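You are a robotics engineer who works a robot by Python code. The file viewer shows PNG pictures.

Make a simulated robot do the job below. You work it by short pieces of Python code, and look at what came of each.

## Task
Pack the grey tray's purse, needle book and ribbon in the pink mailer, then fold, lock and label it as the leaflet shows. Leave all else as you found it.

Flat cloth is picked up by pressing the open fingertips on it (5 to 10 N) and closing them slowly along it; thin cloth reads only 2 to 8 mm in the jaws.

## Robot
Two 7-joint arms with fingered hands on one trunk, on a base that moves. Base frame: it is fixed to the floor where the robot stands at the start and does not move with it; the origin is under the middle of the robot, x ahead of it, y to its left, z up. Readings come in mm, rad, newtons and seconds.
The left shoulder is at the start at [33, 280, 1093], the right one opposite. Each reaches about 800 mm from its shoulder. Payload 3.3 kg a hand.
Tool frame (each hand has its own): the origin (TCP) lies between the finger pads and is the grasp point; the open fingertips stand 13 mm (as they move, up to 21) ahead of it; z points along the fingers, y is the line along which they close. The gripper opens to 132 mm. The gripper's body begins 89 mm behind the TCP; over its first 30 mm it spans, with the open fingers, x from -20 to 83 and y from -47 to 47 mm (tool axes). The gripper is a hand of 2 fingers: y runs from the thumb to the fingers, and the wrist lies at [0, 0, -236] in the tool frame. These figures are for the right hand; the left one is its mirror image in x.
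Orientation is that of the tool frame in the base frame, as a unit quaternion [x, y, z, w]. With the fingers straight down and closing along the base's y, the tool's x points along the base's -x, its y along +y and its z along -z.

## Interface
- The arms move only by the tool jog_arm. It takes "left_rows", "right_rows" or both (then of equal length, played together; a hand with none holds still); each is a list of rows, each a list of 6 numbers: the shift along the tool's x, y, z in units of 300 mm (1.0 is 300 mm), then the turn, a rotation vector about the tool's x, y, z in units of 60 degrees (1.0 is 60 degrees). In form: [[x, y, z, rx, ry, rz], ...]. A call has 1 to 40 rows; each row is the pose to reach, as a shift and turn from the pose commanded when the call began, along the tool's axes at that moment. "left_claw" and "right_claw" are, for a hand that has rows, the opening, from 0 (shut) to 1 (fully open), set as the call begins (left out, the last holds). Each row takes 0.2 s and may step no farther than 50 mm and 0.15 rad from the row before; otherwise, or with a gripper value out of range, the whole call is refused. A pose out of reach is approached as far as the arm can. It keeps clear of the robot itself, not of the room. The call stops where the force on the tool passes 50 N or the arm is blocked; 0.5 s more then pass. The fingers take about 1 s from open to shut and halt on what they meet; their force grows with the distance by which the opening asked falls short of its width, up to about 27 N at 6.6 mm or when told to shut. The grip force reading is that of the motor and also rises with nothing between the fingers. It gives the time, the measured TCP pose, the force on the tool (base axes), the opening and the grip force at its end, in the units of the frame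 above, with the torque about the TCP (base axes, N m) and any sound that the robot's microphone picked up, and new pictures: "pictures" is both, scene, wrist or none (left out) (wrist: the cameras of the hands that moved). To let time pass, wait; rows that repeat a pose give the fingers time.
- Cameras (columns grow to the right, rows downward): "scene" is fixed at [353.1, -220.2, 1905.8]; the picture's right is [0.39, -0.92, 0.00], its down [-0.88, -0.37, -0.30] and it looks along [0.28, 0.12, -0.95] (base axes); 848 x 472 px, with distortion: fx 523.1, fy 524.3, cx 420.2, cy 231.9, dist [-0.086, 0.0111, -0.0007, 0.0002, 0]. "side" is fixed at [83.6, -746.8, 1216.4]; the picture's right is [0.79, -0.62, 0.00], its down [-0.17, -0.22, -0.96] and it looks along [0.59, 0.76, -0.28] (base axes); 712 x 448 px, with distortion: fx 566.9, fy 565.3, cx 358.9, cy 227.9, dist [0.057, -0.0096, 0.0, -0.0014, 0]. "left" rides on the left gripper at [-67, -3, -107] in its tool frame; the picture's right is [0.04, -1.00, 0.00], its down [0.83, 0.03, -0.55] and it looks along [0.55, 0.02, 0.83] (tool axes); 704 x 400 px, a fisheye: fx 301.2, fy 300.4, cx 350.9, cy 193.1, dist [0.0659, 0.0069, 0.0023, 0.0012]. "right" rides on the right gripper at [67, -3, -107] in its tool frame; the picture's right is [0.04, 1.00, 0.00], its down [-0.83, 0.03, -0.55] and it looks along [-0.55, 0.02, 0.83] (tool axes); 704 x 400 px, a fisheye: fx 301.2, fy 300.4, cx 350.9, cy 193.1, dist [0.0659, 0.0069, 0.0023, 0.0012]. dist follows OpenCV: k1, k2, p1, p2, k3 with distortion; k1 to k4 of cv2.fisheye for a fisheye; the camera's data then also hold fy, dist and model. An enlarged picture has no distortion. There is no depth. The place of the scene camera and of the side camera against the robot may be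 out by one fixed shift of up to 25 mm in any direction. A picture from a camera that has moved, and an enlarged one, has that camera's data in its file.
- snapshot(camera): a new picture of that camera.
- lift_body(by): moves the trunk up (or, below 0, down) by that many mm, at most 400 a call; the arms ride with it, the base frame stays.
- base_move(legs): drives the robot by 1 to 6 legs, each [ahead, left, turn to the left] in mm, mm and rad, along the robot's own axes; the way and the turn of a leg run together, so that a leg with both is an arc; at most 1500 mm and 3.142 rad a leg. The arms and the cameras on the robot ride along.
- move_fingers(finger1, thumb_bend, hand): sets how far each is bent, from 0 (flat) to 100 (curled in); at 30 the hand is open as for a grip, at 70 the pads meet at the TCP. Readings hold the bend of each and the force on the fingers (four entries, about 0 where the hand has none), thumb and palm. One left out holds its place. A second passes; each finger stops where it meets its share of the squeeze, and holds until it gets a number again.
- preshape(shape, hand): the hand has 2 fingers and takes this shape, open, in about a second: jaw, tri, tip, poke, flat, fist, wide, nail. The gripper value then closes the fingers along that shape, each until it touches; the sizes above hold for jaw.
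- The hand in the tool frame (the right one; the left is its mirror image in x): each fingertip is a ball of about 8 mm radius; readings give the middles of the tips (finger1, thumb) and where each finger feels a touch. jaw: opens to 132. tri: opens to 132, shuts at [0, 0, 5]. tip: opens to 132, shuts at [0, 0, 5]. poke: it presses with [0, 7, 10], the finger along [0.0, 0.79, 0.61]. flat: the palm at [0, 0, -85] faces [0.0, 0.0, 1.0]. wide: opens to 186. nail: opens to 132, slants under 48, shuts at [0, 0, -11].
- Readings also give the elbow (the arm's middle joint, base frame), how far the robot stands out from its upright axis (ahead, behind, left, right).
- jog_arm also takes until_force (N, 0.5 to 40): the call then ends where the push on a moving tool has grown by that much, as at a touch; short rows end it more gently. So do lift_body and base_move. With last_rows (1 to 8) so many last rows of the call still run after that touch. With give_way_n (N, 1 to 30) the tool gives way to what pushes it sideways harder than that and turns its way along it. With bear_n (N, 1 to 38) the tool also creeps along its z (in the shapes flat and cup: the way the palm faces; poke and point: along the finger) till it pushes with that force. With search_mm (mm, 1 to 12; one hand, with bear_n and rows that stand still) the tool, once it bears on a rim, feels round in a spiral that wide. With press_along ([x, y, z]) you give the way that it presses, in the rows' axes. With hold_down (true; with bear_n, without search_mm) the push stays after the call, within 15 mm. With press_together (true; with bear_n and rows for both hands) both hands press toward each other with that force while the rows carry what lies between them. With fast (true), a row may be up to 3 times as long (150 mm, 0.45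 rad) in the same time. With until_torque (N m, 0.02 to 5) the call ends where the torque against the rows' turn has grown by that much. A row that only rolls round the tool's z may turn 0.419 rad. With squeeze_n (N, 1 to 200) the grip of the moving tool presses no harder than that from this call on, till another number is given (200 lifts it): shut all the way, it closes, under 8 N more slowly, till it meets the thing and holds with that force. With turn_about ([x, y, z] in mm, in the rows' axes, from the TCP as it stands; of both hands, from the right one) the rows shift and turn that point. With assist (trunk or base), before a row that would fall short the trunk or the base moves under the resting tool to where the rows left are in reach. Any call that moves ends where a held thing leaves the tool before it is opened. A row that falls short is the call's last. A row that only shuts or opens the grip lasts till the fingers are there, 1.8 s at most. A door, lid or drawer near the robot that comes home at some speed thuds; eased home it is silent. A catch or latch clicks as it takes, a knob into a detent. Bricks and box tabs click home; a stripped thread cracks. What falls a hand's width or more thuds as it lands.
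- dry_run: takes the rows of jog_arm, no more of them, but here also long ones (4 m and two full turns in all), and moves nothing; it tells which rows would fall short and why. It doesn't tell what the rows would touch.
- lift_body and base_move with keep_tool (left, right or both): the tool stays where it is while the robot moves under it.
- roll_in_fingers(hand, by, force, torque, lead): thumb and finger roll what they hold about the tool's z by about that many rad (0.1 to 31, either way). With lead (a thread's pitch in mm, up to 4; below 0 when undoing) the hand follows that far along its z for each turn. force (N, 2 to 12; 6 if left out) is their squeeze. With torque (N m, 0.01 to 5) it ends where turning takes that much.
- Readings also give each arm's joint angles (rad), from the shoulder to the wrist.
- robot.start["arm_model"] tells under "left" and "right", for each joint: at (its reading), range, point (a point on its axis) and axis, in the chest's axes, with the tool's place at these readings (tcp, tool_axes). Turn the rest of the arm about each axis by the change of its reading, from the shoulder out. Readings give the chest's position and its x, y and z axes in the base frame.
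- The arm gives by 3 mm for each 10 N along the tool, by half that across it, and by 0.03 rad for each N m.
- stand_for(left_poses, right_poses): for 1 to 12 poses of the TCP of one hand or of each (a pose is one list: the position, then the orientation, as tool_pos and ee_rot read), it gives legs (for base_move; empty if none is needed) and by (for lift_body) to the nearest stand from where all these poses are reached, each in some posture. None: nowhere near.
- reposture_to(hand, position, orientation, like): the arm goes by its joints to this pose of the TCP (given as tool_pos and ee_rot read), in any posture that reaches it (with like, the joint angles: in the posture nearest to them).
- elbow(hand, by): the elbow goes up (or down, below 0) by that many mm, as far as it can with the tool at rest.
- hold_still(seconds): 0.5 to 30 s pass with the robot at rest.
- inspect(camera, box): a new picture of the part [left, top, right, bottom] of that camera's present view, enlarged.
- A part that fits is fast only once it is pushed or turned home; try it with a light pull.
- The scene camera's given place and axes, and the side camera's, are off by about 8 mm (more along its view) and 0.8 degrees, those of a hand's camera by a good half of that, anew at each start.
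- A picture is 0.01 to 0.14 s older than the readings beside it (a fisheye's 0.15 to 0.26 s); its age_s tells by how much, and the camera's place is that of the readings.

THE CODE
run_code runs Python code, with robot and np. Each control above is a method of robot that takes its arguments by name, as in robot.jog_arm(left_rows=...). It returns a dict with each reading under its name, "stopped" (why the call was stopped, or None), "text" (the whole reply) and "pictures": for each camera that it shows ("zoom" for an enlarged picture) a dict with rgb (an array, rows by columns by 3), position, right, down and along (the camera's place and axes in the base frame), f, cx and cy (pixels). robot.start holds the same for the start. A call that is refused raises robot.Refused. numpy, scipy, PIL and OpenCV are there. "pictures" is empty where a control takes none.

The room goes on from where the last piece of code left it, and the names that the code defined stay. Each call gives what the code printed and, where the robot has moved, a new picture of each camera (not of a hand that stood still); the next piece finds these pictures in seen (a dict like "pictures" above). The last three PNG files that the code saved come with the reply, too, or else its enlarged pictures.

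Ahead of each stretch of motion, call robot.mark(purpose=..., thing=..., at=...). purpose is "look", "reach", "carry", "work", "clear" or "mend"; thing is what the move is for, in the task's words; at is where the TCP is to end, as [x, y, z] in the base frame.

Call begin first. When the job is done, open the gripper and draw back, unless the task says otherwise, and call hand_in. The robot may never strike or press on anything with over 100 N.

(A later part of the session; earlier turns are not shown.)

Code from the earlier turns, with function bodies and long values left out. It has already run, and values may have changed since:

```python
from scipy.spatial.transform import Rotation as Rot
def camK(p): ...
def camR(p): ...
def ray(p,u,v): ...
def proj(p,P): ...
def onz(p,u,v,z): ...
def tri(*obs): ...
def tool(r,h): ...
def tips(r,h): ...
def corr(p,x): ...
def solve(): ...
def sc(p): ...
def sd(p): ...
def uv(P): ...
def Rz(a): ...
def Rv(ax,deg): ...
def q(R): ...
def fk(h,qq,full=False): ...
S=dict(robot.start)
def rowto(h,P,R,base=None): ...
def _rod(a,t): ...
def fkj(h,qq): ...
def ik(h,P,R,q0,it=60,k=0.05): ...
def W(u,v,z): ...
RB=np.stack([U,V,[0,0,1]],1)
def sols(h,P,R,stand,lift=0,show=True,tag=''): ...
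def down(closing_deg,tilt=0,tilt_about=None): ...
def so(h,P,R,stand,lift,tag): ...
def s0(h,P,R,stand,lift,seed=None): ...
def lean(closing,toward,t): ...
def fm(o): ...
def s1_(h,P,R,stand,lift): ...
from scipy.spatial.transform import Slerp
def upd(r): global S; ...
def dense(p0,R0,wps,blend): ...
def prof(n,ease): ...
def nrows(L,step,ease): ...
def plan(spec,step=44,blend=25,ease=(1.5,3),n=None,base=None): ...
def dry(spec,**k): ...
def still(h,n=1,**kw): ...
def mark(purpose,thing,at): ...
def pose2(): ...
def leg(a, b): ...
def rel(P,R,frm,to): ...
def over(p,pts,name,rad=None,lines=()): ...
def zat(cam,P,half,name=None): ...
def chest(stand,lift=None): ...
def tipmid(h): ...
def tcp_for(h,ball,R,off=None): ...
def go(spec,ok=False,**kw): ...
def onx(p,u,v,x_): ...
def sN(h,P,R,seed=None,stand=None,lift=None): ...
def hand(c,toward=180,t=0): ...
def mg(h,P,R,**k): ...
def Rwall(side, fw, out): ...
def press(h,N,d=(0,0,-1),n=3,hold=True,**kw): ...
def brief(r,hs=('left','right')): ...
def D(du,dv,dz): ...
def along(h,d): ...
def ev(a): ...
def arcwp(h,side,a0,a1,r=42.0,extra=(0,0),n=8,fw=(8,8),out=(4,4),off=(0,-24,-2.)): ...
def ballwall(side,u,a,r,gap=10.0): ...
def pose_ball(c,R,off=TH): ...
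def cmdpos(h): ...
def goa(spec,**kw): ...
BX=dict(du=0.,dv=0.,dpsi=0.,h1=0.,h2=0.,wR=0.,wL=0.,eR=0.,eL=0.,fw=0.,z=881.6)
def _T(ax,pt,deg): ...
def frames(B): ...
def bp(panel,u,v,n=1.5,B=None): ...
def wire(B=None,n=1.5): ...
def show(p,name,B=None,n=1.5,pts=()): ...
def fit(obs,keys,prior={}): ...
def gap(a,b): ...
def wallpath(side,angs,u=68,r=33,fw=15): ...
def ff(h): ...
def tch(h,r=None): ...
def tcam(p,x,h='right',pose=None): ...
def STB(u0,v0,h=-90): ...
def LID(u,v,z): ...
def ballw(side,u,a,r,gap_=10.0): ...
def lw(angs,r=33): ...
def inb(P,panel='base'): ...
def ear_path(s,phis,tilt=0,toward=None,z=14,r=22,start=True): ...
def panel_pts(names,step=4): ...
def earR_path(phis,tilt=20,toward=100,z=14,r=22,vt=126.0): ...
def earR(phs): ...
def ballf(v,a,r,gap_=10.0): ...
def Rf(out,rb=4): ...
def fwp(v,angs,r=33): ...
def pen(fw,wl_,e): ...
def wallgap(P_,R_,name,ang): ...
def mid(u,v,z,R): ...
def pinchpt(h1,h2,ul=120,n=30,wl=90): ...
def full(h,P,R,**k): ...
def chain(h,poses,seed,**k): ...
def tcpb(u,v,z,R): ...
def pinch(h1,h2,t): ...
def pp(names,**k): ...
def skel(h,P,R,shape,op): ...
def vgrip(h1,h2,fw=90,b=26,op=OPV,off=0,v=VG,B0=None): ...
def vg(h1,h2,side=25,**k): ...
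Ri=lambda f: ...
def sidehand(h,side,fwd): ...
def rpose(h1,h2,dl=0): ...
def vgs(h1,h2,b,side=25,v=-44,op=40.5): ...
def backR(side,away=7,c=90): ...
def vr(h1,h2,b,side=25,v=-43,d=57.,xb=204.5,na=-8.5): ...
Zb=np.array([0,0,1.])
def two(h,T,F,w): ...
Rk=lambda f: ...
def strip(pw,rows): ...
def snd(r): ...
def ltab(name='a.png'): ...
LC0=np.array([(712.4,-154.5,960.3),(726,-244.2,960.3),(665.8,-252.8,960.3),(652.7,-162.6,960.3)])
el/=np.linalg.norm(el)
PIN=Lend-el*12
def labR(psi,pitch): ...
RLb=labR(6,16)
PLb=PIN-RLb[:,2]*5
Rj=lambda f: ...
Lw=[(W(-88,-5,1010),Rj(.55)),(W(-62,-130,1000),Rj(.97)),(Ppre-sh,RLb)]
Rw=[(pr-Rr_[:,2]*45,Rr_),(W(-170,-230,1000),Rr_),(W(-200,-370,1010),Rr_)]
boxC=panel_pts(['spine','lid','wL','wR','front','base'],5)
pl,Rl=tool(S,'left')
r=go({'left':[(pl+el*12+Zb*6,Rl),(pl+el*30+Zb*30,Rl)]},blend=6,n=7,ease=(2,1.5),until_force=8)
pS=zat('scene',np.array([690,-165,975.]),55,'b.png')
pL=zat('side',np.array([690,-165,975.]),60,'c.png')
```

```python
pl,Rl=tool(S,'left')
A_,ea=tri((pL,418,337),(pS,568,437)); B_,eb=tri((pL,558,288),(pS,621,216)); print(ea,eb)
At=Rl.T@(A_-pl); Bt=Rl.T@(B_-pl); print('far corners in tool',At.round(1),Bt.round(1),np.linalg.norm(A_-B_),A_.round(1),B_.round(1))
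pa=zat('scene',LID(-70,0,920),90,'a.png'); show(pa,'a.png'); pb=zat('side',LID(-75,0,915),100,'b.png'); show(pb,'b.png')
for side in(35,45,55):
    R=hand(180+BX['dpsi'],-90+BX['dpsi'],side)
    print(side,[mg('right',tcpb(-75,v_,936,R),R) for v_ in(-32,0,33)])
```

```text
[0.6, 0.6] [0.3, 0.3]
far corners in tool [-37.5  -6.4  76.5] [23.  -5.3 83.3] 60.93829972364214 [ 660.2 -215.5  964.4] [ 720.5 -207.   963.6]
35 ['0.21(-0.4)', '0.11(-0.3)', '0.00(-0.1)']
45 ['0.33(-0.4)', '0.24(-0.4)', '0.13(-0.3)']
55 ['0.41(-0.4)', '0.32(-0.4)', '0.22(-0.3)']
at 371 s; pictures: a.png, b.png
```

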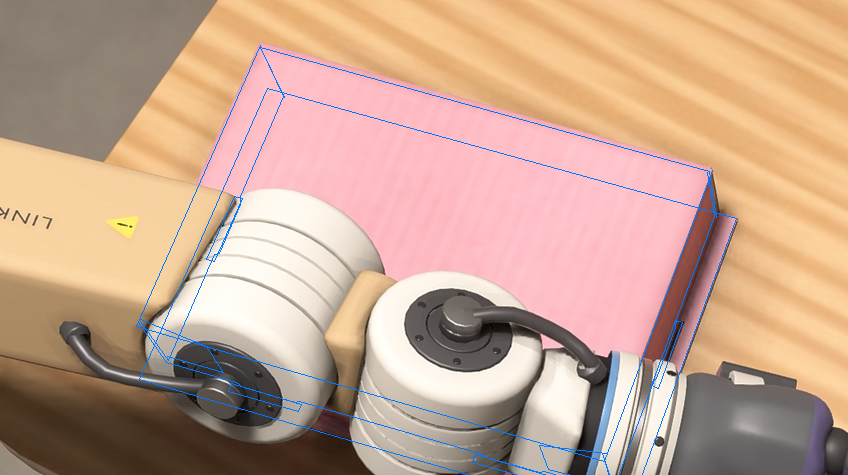

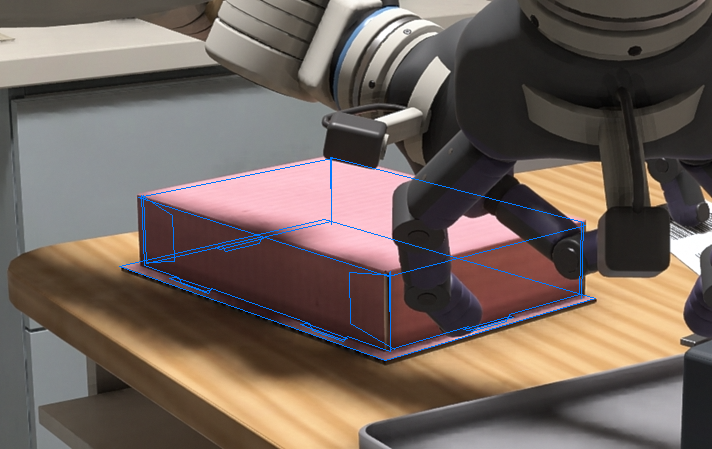

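```python
Vb=frames(BX)['base'][:3,1]; Ub=frames(BX)['base'][:3,0]
mt=(At+Bt)/2; e1=(Bt-At)/np.linalg.norm(Bt-At); e2=np.array([0,0,4.5])-mt; e2-=e1*(e2@e1); e2/=np.linalg.norm(e2)
def lay(pitch,h,dv=0,du=0):
    t2=Vb*np.cos(np.radians(pitch))+Zb*np.sin(np.radians(pitch)); R=np.column_stack([Ub,t2,np.cross(Ub,t2)])@np.column_stack([e1,e2,np.cross(e1,e2)]).T
    return LID(-75.25+du,-45.5+dv,927.3+h)-R@mt,R
PLy,RLy=lay(28,3,-0.8); print(uv(PLy),np.round(RB.T@RLy,2))
RPr=hand(180+BX['dpsi'],-90+BX['dpsi'],50); PPr=tcpb(-75.25,-38,962,RPr)
pr,Rr_=tool(S,'right'); sl=Slerp([0,1],Rot.from_matrix([Rr_,RPr])); Rk=lambda f: sl([f]).as_matrix()[0]
Lw=[(pl+el*40+Zb*12,Rl),(PLy+Zb*30-Vb*20,RLy),(PLy,RLy)]
Rw=[(W(-170,-320,1015),Rk(.4)),(PPr-Vb*70+Zb*35,RPr),(PPr-Vb*25+Zb*8,RPr)]
rows=plan({'left':Lw,'right':Rw},blend=20,ease=(2,4))
def frow(h,row):
    p0,R0=tool(S,h); return p0+R0@np.array(row[:3])*300,R0@Rot.from_rotvec(np.array(row[3:])*np.pi/3).as_matrix()
for a,b in zip(rows['left_rows'],rows['right_rows']):
    (p1,R1),(p2,R2)=frow('left',a),frow('right',b); sk=skel('left',p1,R1,'jaw',0); lab=np.array([p1+R1@(mt+e1*x+e2*y) for x in(-30,0,30) for y in(0,30,60,90)]); lab=(lab,np.zeros(len(lab))); sr=skel('right',p2,R2,'jaw',16)
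    print(uv(p1).round(),uv(p2).round(),'L-box',gap(sk,boxC)[0],'lab-box',gap(lab,boxC)[0],'R-L',gap(sr,sk)[0],'R-lab',gap(sr,lab)[0],'R-box',gap(sr,boxC)[0])
r=dry({'left':Lw,'right':Rw},blend=20,ease=(2,4))
```

```text
[-40.4  40.1 967.8] [[ 1.   0.1  0.3]
 [ 0.3 -0.4 -0.9]
 [ 0.   0.9 -0.4]]
[ -58. -287.  994.] [-196. -411. 1011.] L-box 77.4 lab-box 185.4 R-L 157.4 R-lab 119.1 R-box 317.2
[ -63. -262. 1001.] [-187. -380. 1012.] L-box 72.0 lab-box 165.4 R-L 141.6 R-lab 101.9 R-box 287.8
[ -62. -227. 1003.] [-175. -338. 1014.] L-box 63.0 lab-box 137.8 R-L 127.3 R-lab 89.0 R-box 247.9
[ -59. -192. 1002.] [-156. -300. 1014.] L-box 53.7 lab-box 111.8 R-L 113.7 R-lab 74.8 R-box 207.0
[ -55. -156. 1002.] [-131. -264. 1011.] L-box 46.6 lab-box 90.5 R-L 100.2 R-lab 57.8 R-box 168.6
[ -51. -121. 1001.] [-107. -229. 1009.] L-box 48.3 lab-box 76.2 R-L 89.2 R-lab 44.2 R-box 133.5
[ -48.  -85. 1000.] [ -82. -193. 1007.] L-box 48.4 lab-box 60.8 R-L 81.5 R-lab 36.9 R-box 103.8
[-44. -50. 999.] [ -58. -158. 1004.] L-box 48.7 lab-box 44.5 R-L 77.9 R-lab 38.8 R-box 80.0
[-40. -15. 999.] [ -33. -122. 1002.] L-box 48.9 lab-box 36.2 R-L 78.7 R-lab 38.6 R-box 65.7
[-38.  15. 995.] [-17. -91. 997.] L-box 46.3 lab-box 32.3 R-L 79.7 R-lab 41.1 R-box 57.4
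[-39.  30. 983.] [-18. -68. 984.] L-box 33.9 lab-box 19.4 R-L 72.3 R-lab 37.3 R-box 46.4
[-40.  38. 971.] [-21. -54. 976.] L-box 22.9 lab-box 8.2 R-L 65.8 R-lab 36.3 R-box 38.0
[-40.  40. 968.] [-22. -50. 973.] L-box 19.2 lab-box 4.9 R-L 63.6 R-lab 36.3 R-box 35.2
13 rows: ['every row is in reach', 'left fingertips at the last pose, as now bent (base frame): [[724.0, 189.0, 972.0], [723.0, 195.0, 962.0]]']
at 371 s; pictures: scene, side
```

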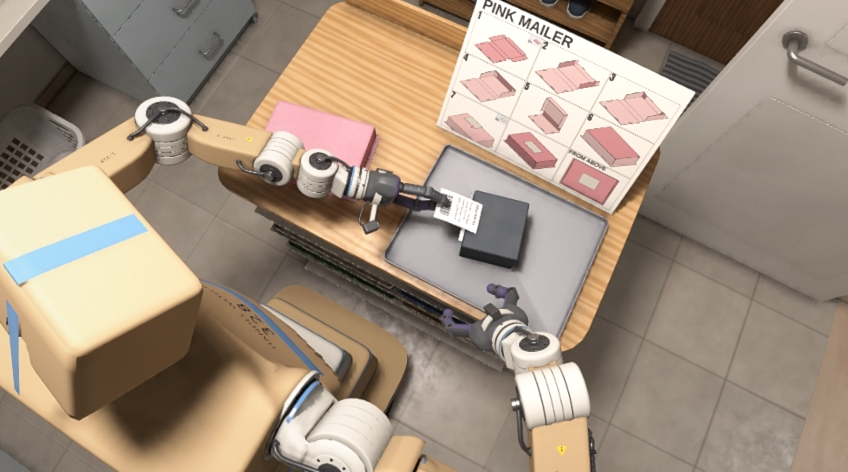

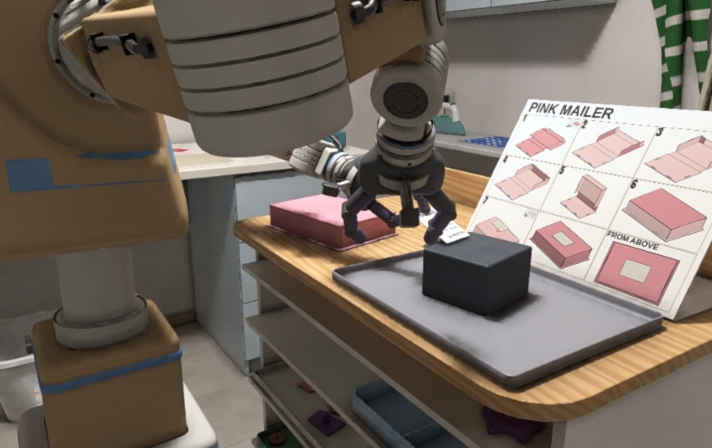

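```python
PLy,RLy=lay(28,6,-0.8)
Lw=[(pl+el*40+Zb*12,Rl),(PLy+Zb*28-Vb*20,RLy),(PLy,RLy)]
mark('carry','label',PLy)
r=goa({'left':Lw,'right':Rw},blend=20,step=38,ease=(2,4),right_claw=16/132); print(snd(r))
def target(z=927.3): return [LID(-75.25+a,b,z) for a,b in[(-30.3,-45.5),(30.3,-45.5),(30.3,45.5),(-30.3,45.5),(-30.3,-45.5)]]
pl,Rl=tool(S,'left'); FC=[pl+Rl@At,pl+Rl@Bt]; print([inb(c).round(1) for c in FC])
pS=zat('scene',LID(-75,0,935),70,'a.png'); pL=zat('side',LID(-75,0,940),70,'b.png')
over(pS,FC,'a.png',1,[target()]+wire()); over(pL,FC,'b.png',1,[target()])
```

```text
t 375.6 stopped: None {}
  left uvz [-39.5  39.3 971.4] F [ 0.2  0.5 -0.3]  open 0.0 ff [8.9, 8.3, 0.1] tips [[-37.2, 31.1, 976.3], [-38.7, 37.9, 966.0]] touch [[-37.9, 34.4, 971.8], [-38.2, 35.6, 970.7]] q [1.27, 0.97, -1.67, 1.77, -0.22, 0.32, 1.1]
  right uvz [-22.5 -49.7 973.2] F [0.5 0.  0.4]  open 15.7 ff [0.0, 0.0, 0.1] tips [[-39.0, -48.8, 970.0], [-7.6, -42.7, 969.3]]  q [1.62, 0.12, -1.99, 0.99, -0.44, 0.81, -0.43]
[]
[array([-104.9,  -47.4,   53.3]), array([-44. , -47.2,  53.2])]
at 376 s; pictures: scene, right, left, side, a.png, b.png
```

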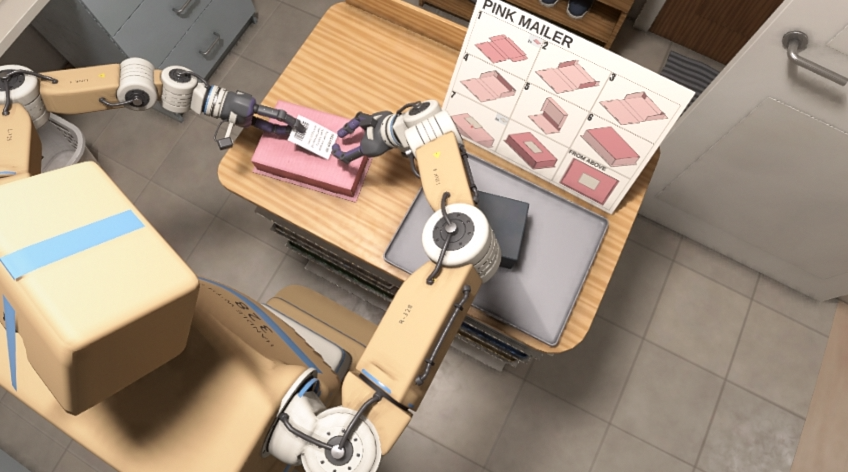

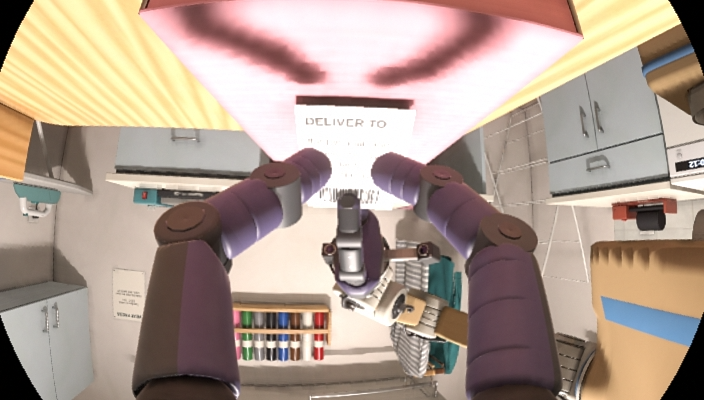

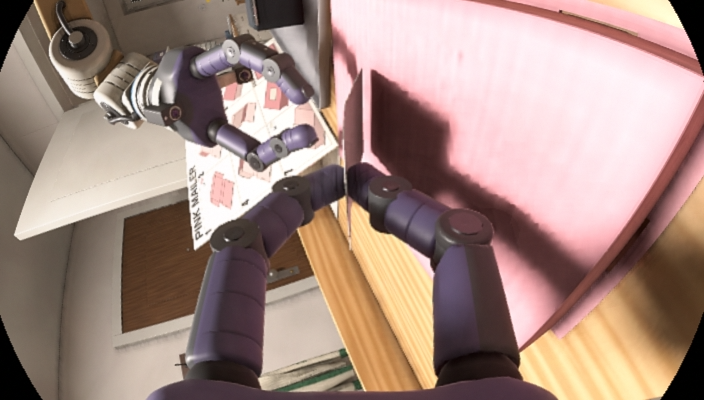

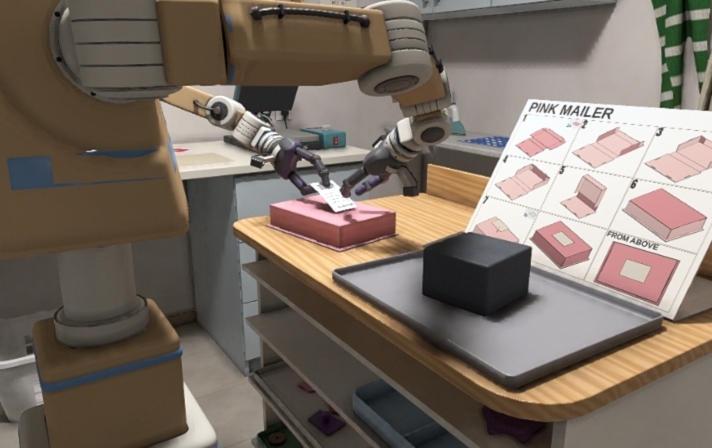

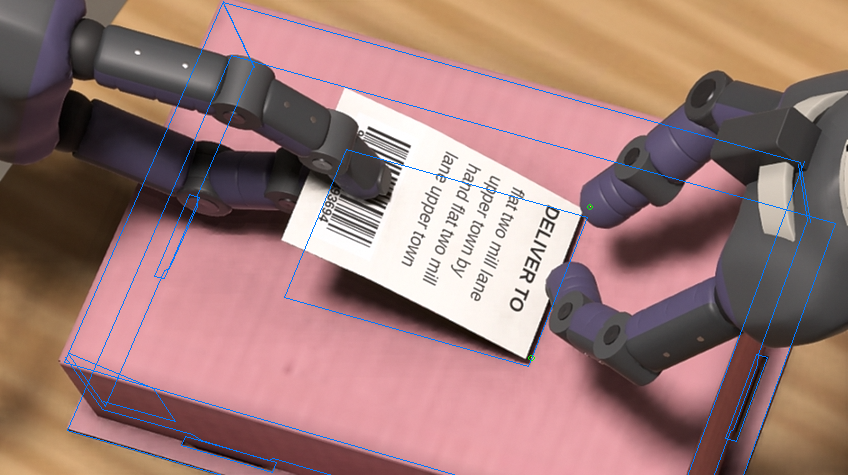

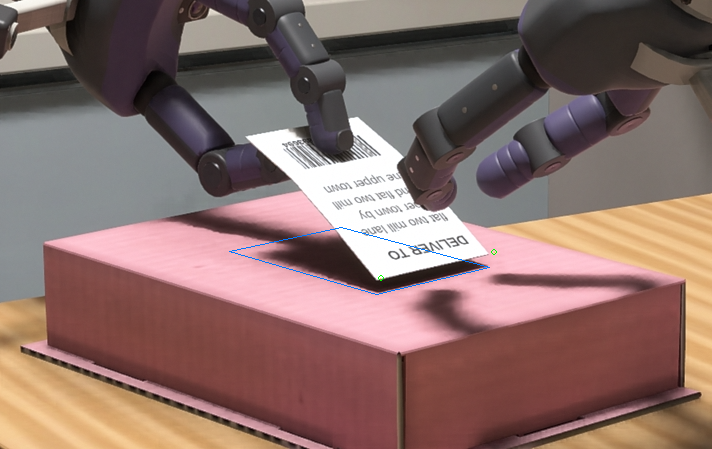

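```python
c1,e_=tri((pS,526,359),(pL,377,280)); print(inb(c1).round(1),e_)
err=inb(c1)[:2]-np.array([-105.55,-45.5]); print(err)
pl,Rl=tool(S,'left'); pr,Rr_=tool(S,'right')
cor=-Ub*err[0]-Vb*err[1]
Lw=[(pl+cor*1.0-Zb*6,Rl),(pl+cor+Vb*1.5-Zb*10,Rl)]
PPr=tcpb(-75.25,-36,944,RPr)
mark('work','label',PPr-Zb*8)
r=go({'left':Lw,'right':[(PPr+Zb*14-Vb*5,RPr),(PPr,RPr)]},blend=4,n=6,ease=(1.5,2.5),ok=True); print(snd(r))
r=press('right',8,n=4,hold=True); print(snd(r)); brief(S,['left']); print([inb(t).round(1) for t in tips(S,'right')])
pS=zat('scene',LID(-75,0,935),70,'a.png'); pL=zat('side',LID(-75,0,940),70,'b.png')
over(pS,[],'a.png',1,[target()]); over(pL,[],'b.png',1,[target()])
```

```text
[-105.3  -45.5   52.3] [0.1, 0.1]
[ 0.3 -0. ]
t 377.2 stopped: None {}
  left uvz [-41.9  41.2 961.1] F [ 1.1 -0.7 -0.8]  open 0.0 ff [8.9, 8.4, 0.0] tips [[-39.5, 33.0, 966.0], [-41.1, 39.8, 955.7]] touch [[-40.1, 35.2, 960.3], [-40.8, 37.4, 961.2]] q [1.27, 0.96, -1.72, 1.74, -0.17, 0.34, 1.09]
  right uvz [-25.5 -23.6 946.6] F [-0.1 -0.  -0.7]  open 15.7 ff [0.0, 0.0, 0.0] tips [[-42.0, -22.7, 943.3], [-10.5, -16.6, 942.8]]  q [1.55, 0.03, -2.0, 0.89, -0.41, 0.79, -0.44]
[]
t 378.1 stopped: None {}
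  right uvz [-27.2 -23.2 941.9] F [-0.9  1.   6.3] mean [-0.18, 0.95, 3.28] open 16.3 ff [1.8, 4.9, 0.1] tips [[-43.6, -22.3, 938.5], [-12.2, -16.1, 938.3]] touch [[-42.4, -18.3, 929.3], [-10.9, -12.0, 929.7]] q [1.54, 0.03, -2.0, 0.88, -0.4, 0.79, -0.45]
[]
t 378.1 stopped: None {}
  left uvz [-41.4  41.1 961.5] F [ 0.9 -1.4 -2.3] mean [0.62, -1.13, -1.47] open 0.0 ff [8.1, 9.0, 0.0] tips [[-39.0, 32.9, 966.4], [-40.6, 39.7, 956.1]] touch [[-40.1, 36.8, 961.6], [-39.4, 36.0, 960.6]] q [1.27, 0.96, -1.72, 1.74, -0.17, 0.33, 1.09]
[array([-91.6, -35.8,  57.7]), array([-59.6, -35.6,  57.5])]
at 378 s; pictures: scene, right, left, side, a.png, b.png
```

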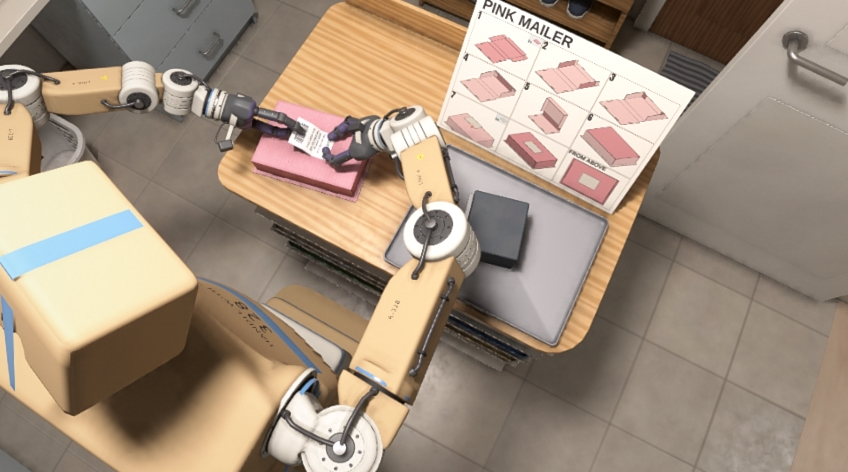

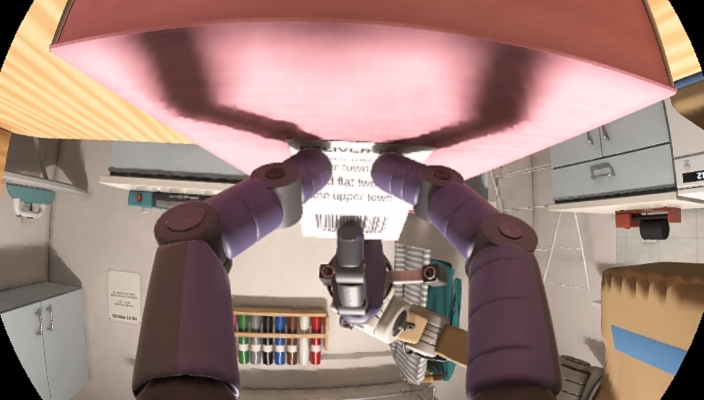

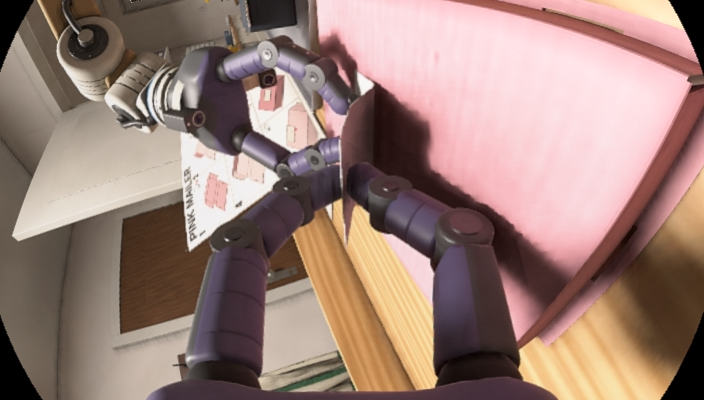

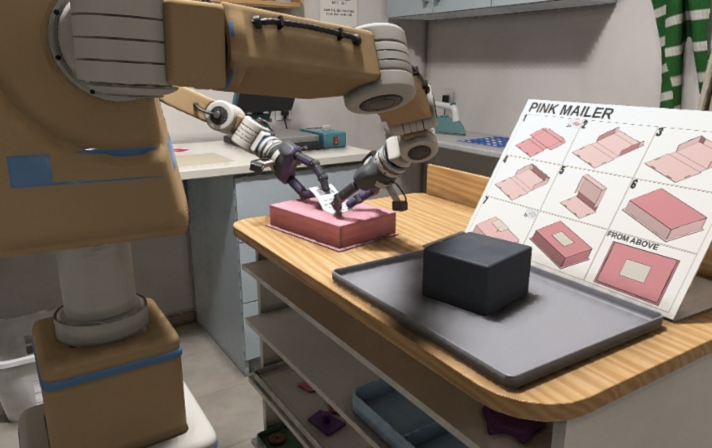

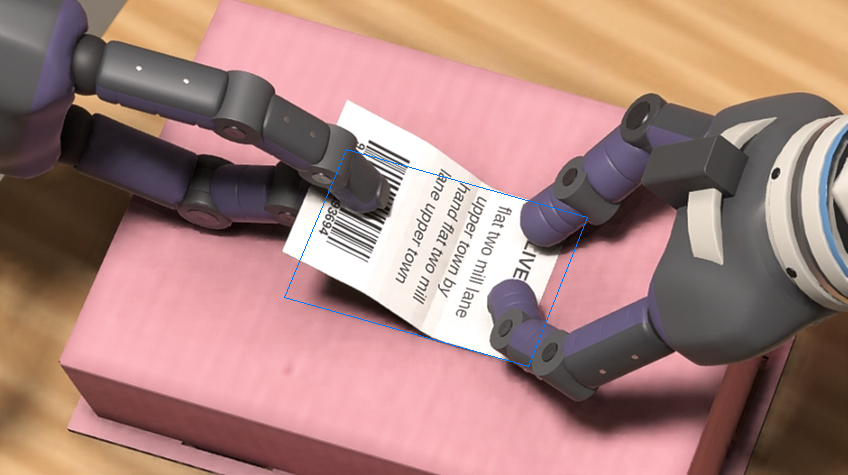

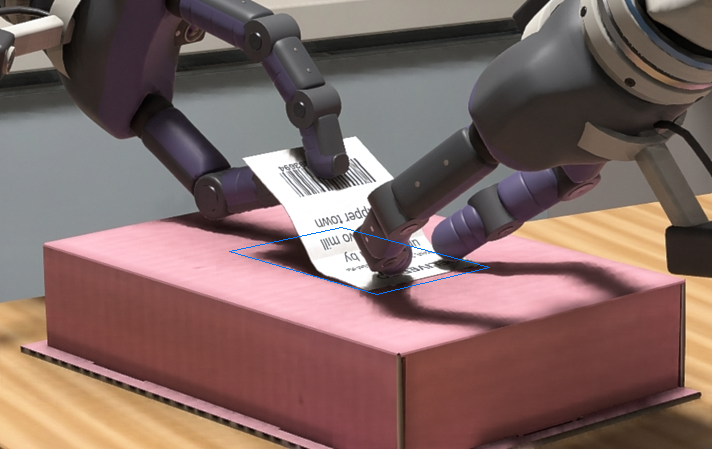

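```python
pS=zat('scene',LID(-75,-35,930),30,'a.png'); pw=zat('right',LID(-75,-40,928),110,'b.png')
over(pS,[],'a.png',1,[target()])
```

```text
at 378 s; pictures: b.png, a.png
```

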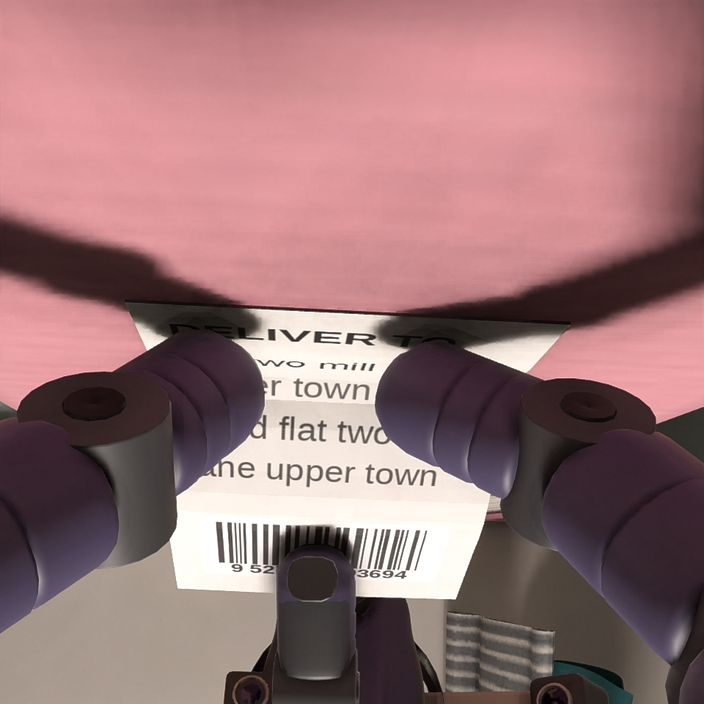

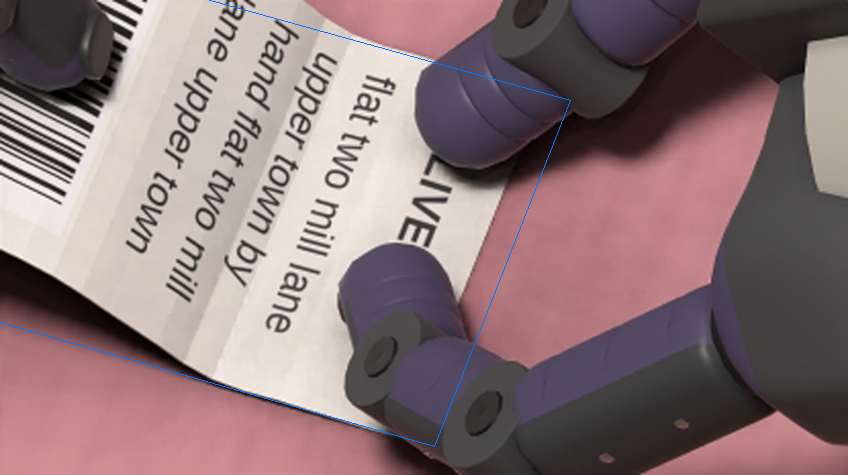

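```python
print([inb(onz(pS,*a,927.6)).round(1) for a in[(512,172),(459,302),(213,376),(350,426)]])
pl,Rl=tool(S,'left')
Lw=[(pl+Vb*10+Zb*2.5,Rl),(pl+Vb*34+Zb*8,Rl),(pl+Vb*70+Zb*40,Rl)]
ss,PP,QQ=dense(pl,Rl,Lw,6); print([gap(skel('left',PP[i],Rl,'jaw',12),boxC)[0] for i in np.linspace(0,len(ss)-1,8).astype(int)])
mark('clear','label',Lw[-1][0])
r=still('left',1,left_claw=12/132)
r=go({'left':Lw},blend=6,n=7,ease=(3,2),ok=True); print(snd(r)); brief(S,['right'])
pS=zat('scene',LID(-75,0,935),70,'a.png'); pL=zat('side',LID(-75,0,940),70,'b.png')
over(pS,[],'a.png',1,[target()]); over(pL,[],'b.png',1,[target()])
```

```text
[array([-59.1, -41.2,  46.8]), array([-81.9, -41. ,  46.8]), array([-104.4,   -9.7,   46.8]), array([-106.1,  -32.3,   46.8])]
[9.9, 12.7, 13.9, 18.3, 26.6, 35.2, 43.4, 51.0]
t 379.2 stopped: None {}
  left uvz [-40.6  41.7 963.8] F [ 0.7 -0.7  3.2] mean [0.32, -1.07, -0.41] open 15.3 ff [0.0, 4.6, 0.0] tips [[-38.0, 31.6, 974.7], [-41.6, 44.4, 948.7]] touch [None, [-56.9, 96.2, 928.1]] q [1.28, 0.96, -1.72, 1.74, -0.17, 0.34, 1.1]
t 381.2 stopped: None {}
  left uvz [-54.3 110.  999.6] F [0.1 0.6 0.3]  open 12.2 ff [0.0, 0.7, 0.1] tips [[-51.6, 99.9, 1010.5], [-54.5, 111.0, 985.2]] touch [None, [-53.8, 108.2, 991.7]] q [1.35, 1.16, -1.69, 1.79, -0.28, 0.49, 1.09]
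[]
t 381.2 stopped: None {}
  right uvz [-27.6 -22.6 940.6] F [-0.8  0.4  8.6] mean [-0.55, 0.46, 6.93] open 15.3 ff [4.1, 5.2, 0.0] tips [[-45.4, -21.6, 936.2], [-11.7, -16.0, 938.0]] touch [[-45.3, -16.9, 926.9], [-10.8, -10.5, 927.1]] q [1.53, 0.02, -2.01, 0.86, -0.39, 0.8, -0.45]
at 381 s; pictures: scene, left, side, a.png, b.png
```

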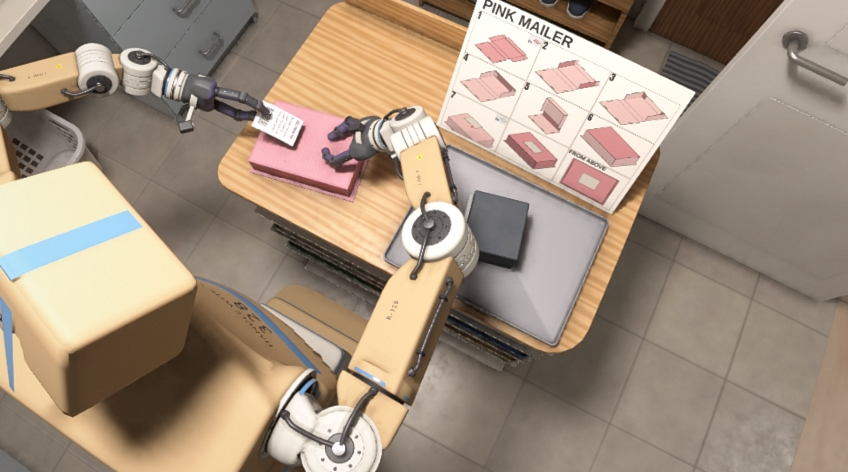

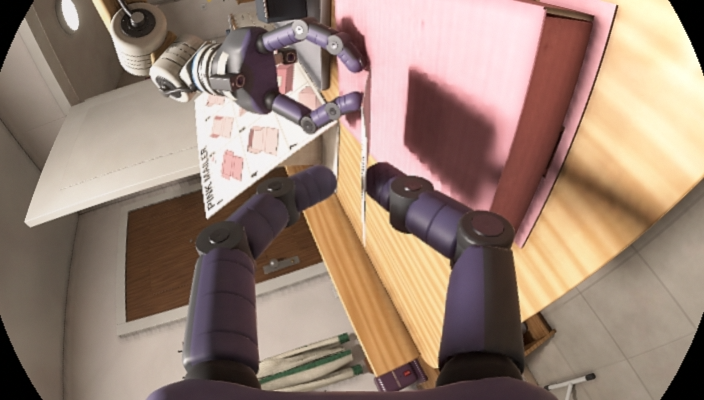

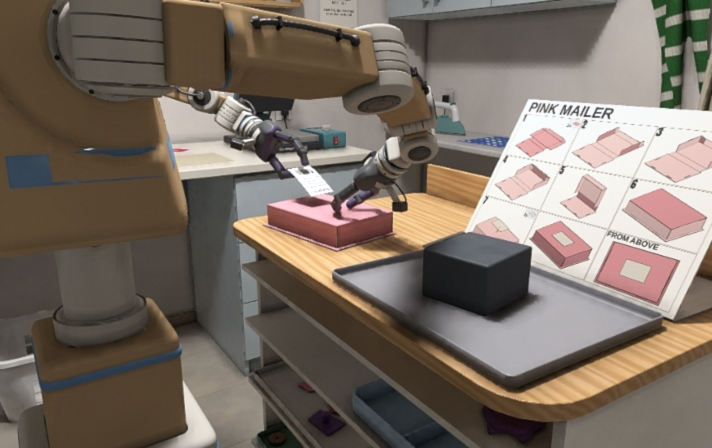

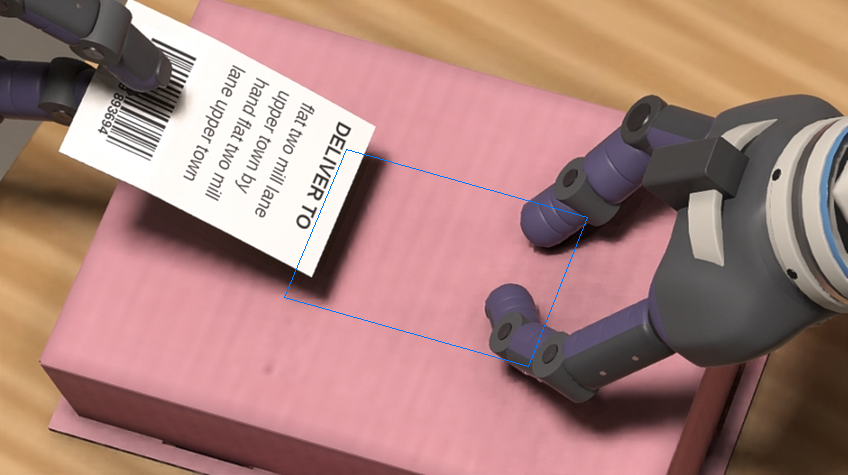

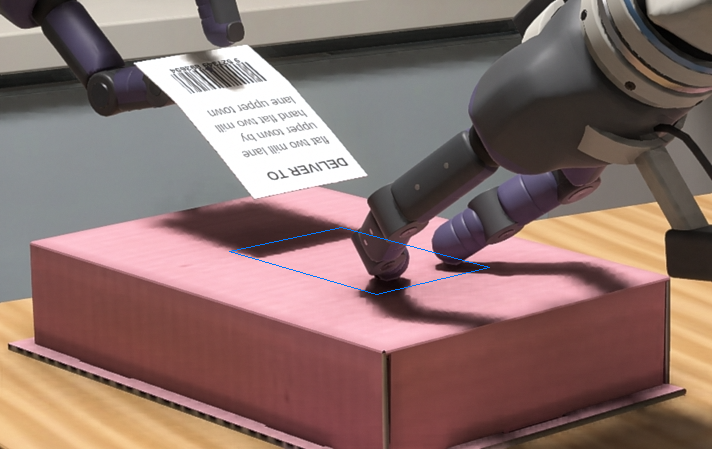

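```python
obs=[(pS,(40,361),('lid',195.5,111.3,-1.2)),(pS,(49,428),('base',-160.6,119.7,1.5)),(pL,(30,242),('lid',195.5,111.3,-1.2)),(pL,(8,345),('base',-160.6,119.7,1.5)),(pL,(385,352),('lid',195.5,-111.3,-1.2)),(pL,(668,279),('lid',45,-111.3,-1.2)),(pL,(685,390),('base',0,-119.7,1.5))]
fit(obs,['du','dv','dpsi'])
Vb=frames(BX)['base'][:3,1]; Ub=frames(BX)['base'][:3,0]
pl,Rl=tool(S,'left')
A_,ea=tri((pS,312,277),(pL,253,199)); B_,eb=tri((pS,376,127),(pL,367,173)); C_,ec=tri((pS,58,151),(pL,134,62)); print(ea,eb,ec)
At,Bt,Ct=[Rl.T@(x-pl) for x in(A_,B_,C_)]; print(At.round(1),Bt.round(1),Ct.round(1),np.linalg.norm(At-Bt),np.linalg.norm(At-Ct),S['left_fingertips'],S['left_touch'])
pw=zat('left',pl+Rl@[0,-5,20],110,'a.png'); pS2=zat('scene',LID(-75,20,935),100,'b.png'); over(pS2,[],'b.png',1,[target()]+wire())
```

```text
{'du': 36.2, 'dv': 35.1, 'dpsi': 10.4} res mm [0.7, -0.6, -0.2, 1.0, 1.0, -1.0, -1.1, -0.8, -0.0, -0.5, 0.7, -0.1, -0.9, 0.3]
[0.2, 0.2] [0.0, 0.0] [0.1, 0.1]
[-36.6 -17.   76.6] [ 22.8 -13.6  83.9] [-25.8  -7.4 -12.9] 59.90709461722627 90.66547850263959 [[-0.1, 14.2, 5.2], [-0.3, -13.6, 4.9]] [None, [-0.2, -6.5, 4.9]]
at 381 s; pictures: a.png, b.png
```

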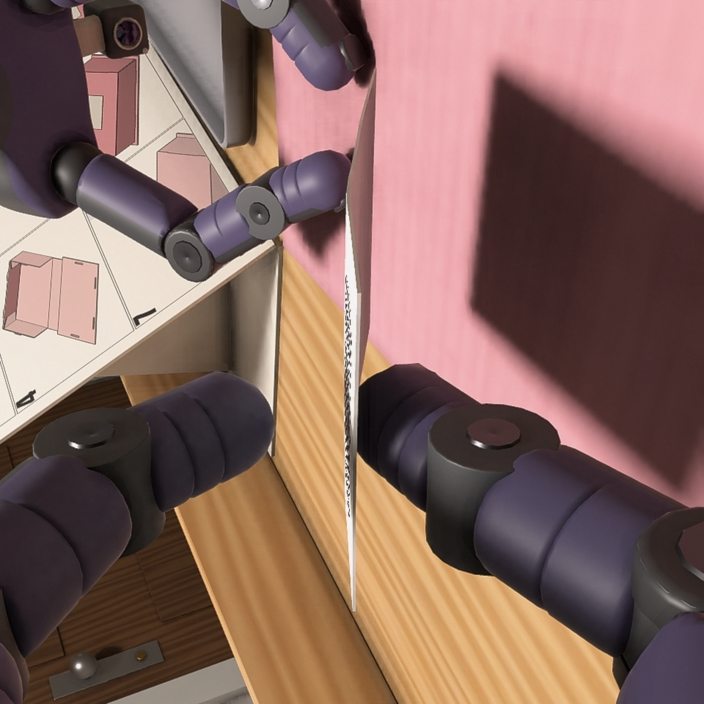

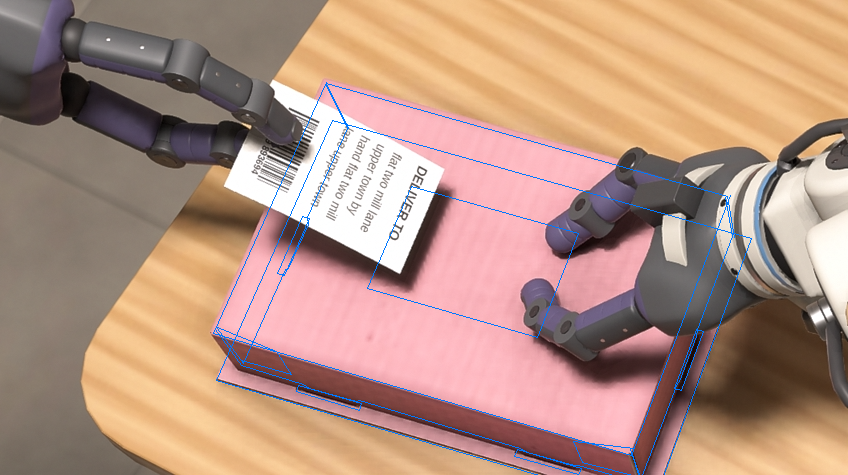

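```python
e1=(Bt-At)/np.linalg.norm(Bt-At); nm=Ct+30*e1; fm_=(At+Bt)/2
d2=np.array([-0.121,-0.03,0.992]); d2-=e1*(d2@e1); d2/=np.linalg.norm(d2); H2=nm+30.3*d2; print(nm.round(1),H2.round(1),fm_.round(1))
TOP=927.5
def lay2(t1,t2,t3,h=0,dv=0,du=0):
    t=Vb*np.cos(np.radians(t3))+Zb*np.sin(np.radians(t3)); R=np.column_stack([Ub,t,np.cross(Ub,t)])@np.column_stack([e1,-d2,np.cross(e1,-d2)]).T
    a,b=np.radians([t1,t2]); return LID(-75.25+du,-45.5+dv+30.3*(np.cos(a)+np.cos(b)),TOP+h+30.3*(np.sin(a)+np.sin(b)))-R@H2,R
PH_,RH_=lay2(51,50,45,6); print(inb(PH_+RH_@fm_).round(1))
pr,Rr_=tool(S,'right'); RPr=hand(180+BX['dpsi'],-90+BX['dpsi'],50); PW=tcpb(-75.25,-68,962,RPr)
Lw=[((pl+PH_)/2+Zb*12,Slerp([0,1],Rot.from_matrix([Rl,RH_]))([.6]).as_matrix()[0]),(PH_+Zb*10,RH_),(PH_,RH_)]; Rw=[(pr+Zb*16-Vb*6,Rr_),(PW,RPr)]
boxC=panel_pts(['spine','lid','wL','wR','front','base'],5)
rows=plan({'left':Lw,'right':Rw},blend=8,ease=(2,3),step=30)
for a,b in zip(rows['left_rows'],rows['right_rows']):
    (p1,R1),(p2,R2)=frow('left',a),frow('right',b); sk=skel('left',p1,R1,'jaw',12); lab=np.array([p1+R1@(fm_+(nm-fm_)*y+e1*x) for x in(-30,-15,0,15,30) for y in np.linspace(0,1,7)]); lab=(lab,np.zeros(len(lab))); sr=skel('right',p2,R2,'jaw',24)
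    print('L-box',gap(sk,boxC)[0],'lab-box',gap(lab,boxC)[0],'R-L',gap(sr,sk)[0],'R-lab',gap(sr,lab)[0],'R-box',gap(sr,boxC)[0])
Pf,Rf=lay2(0,20,62); skf=skel('left',Pf,Rf,'jaw',12); print('final',gap(skf,boxC)[0],gap(skf,skel('right',tcpb(-75.25,-28,936,RPr),RPr,'jaw',24))[0],mg('left',Pf,Rf))
r=dry({'left':Lw+[(Pf,Rf)],'right':Rw},blend=8)
```

```text
[ 3.9 -5.8 -9.3] [ 0.3 -6.7 20.8] [ -6.9 -15.3  80.3]
[-75.7 -44.6  52.1]
L-box 51.2 lab-box 26.5 R-L 120.7 R-lab 53.6 R-box 4.7
L-box 54.9 lab-box 26.2 R-L 109.9 R-lab 44.9 R-box 10.8
L-box 59.9 lab-box 26.1 R-L 96.9 R-lab 36.1 R-box 17.7
L-box 61.9 lab-box 23.3 R-L 82.2 R-lab 27.1 R-box 22.1
L-box 61.2 lab-box 18.7 R-L 67.6 R-lab 20.0 R-box 25.0
L-box 55.4 lab-box 11.5 R-L 59.6 R-lab 24.1 R-box 26.7
L-box 51.0 lab-box 7.2 R-L 57.5 R-lab 28.6 R-box 27.2
final 13.2 26.5 0.59(1.4)
8 rows: ['every row is in reach', 'left fingertips at the last pose, as now bent (base frame): [[722.0, 180.0, 962.0], [718.0, 204.0, 948.0]]']
at 381 s; pictures: scene, side
```

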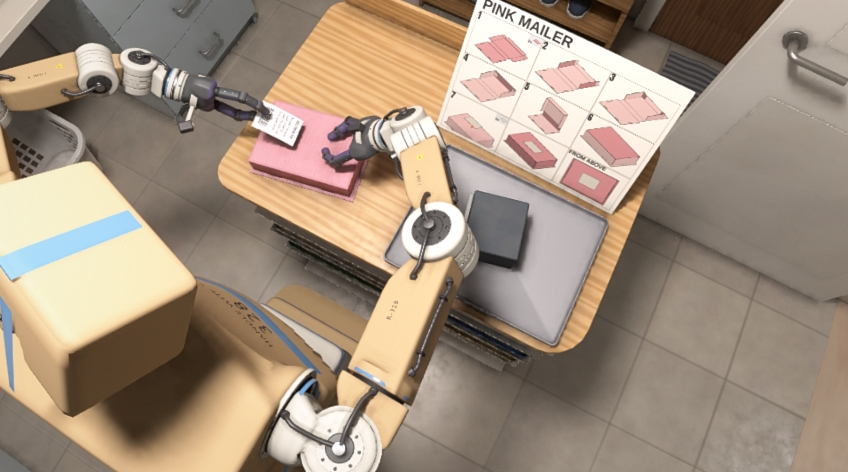

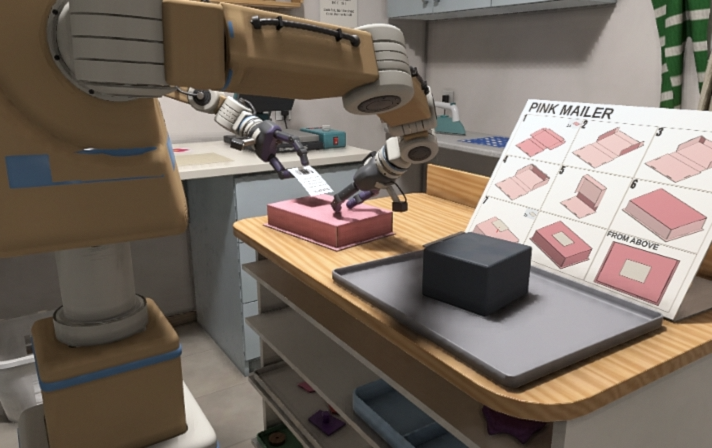

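```python
mark('mend','label',PH_)
r=goa({'left':Lw,'right':Rw},blend=8,ease=(2,3),step=26,ok=True); print(snd(r))
pl,Rl=tool(S,'left'); FC=[pl+Rl@At,pl+Rl@Bt]; print([inb(c).round(1) for c in FC])
pS=zat('scene',LID(-75,0,935),70,'a.png'); pL=zat('side',LID(-75,0,945),70,'b.png')
over(pS,FC,'a.png',1,[target()]+wire()); over(pL,FC,'b.png',1,[target()])
```

```text
t 383.1 stopped: None {}
  left uvz [-41.6  24.2 999.8] F [-0.   0.3  0.3]  open 12.2 ff [0.0, 0.7, 0.0] tips [[-37.9, 11.2, 1006.6], [-43.0, 29.7, 986.5]] touch [None, [-40.9, 25.4, 991.3]] q [1.61, 0.83, -1.7, 1.87, -0.65, 0.12, 1.38]
  right uvz [-25.7 -49.9 967.2] F [-0.7 -0.3 -0.3]  open 14.2 ff [0.1, 0.0, 0.0] tips [[-42.0, -48.2, 963.4], [-10.7, -43.2, 963.6]]  q [1.61, 0.13, -1.98, 1.01, -0.44, 0.78, -0.43]
[]
[array([-106.6,  -44.9,   52.7]), array([-46.7, -45.1,  52.7])]
at 383 s; pictures: scene, right, left, side, a.png, b.png
```

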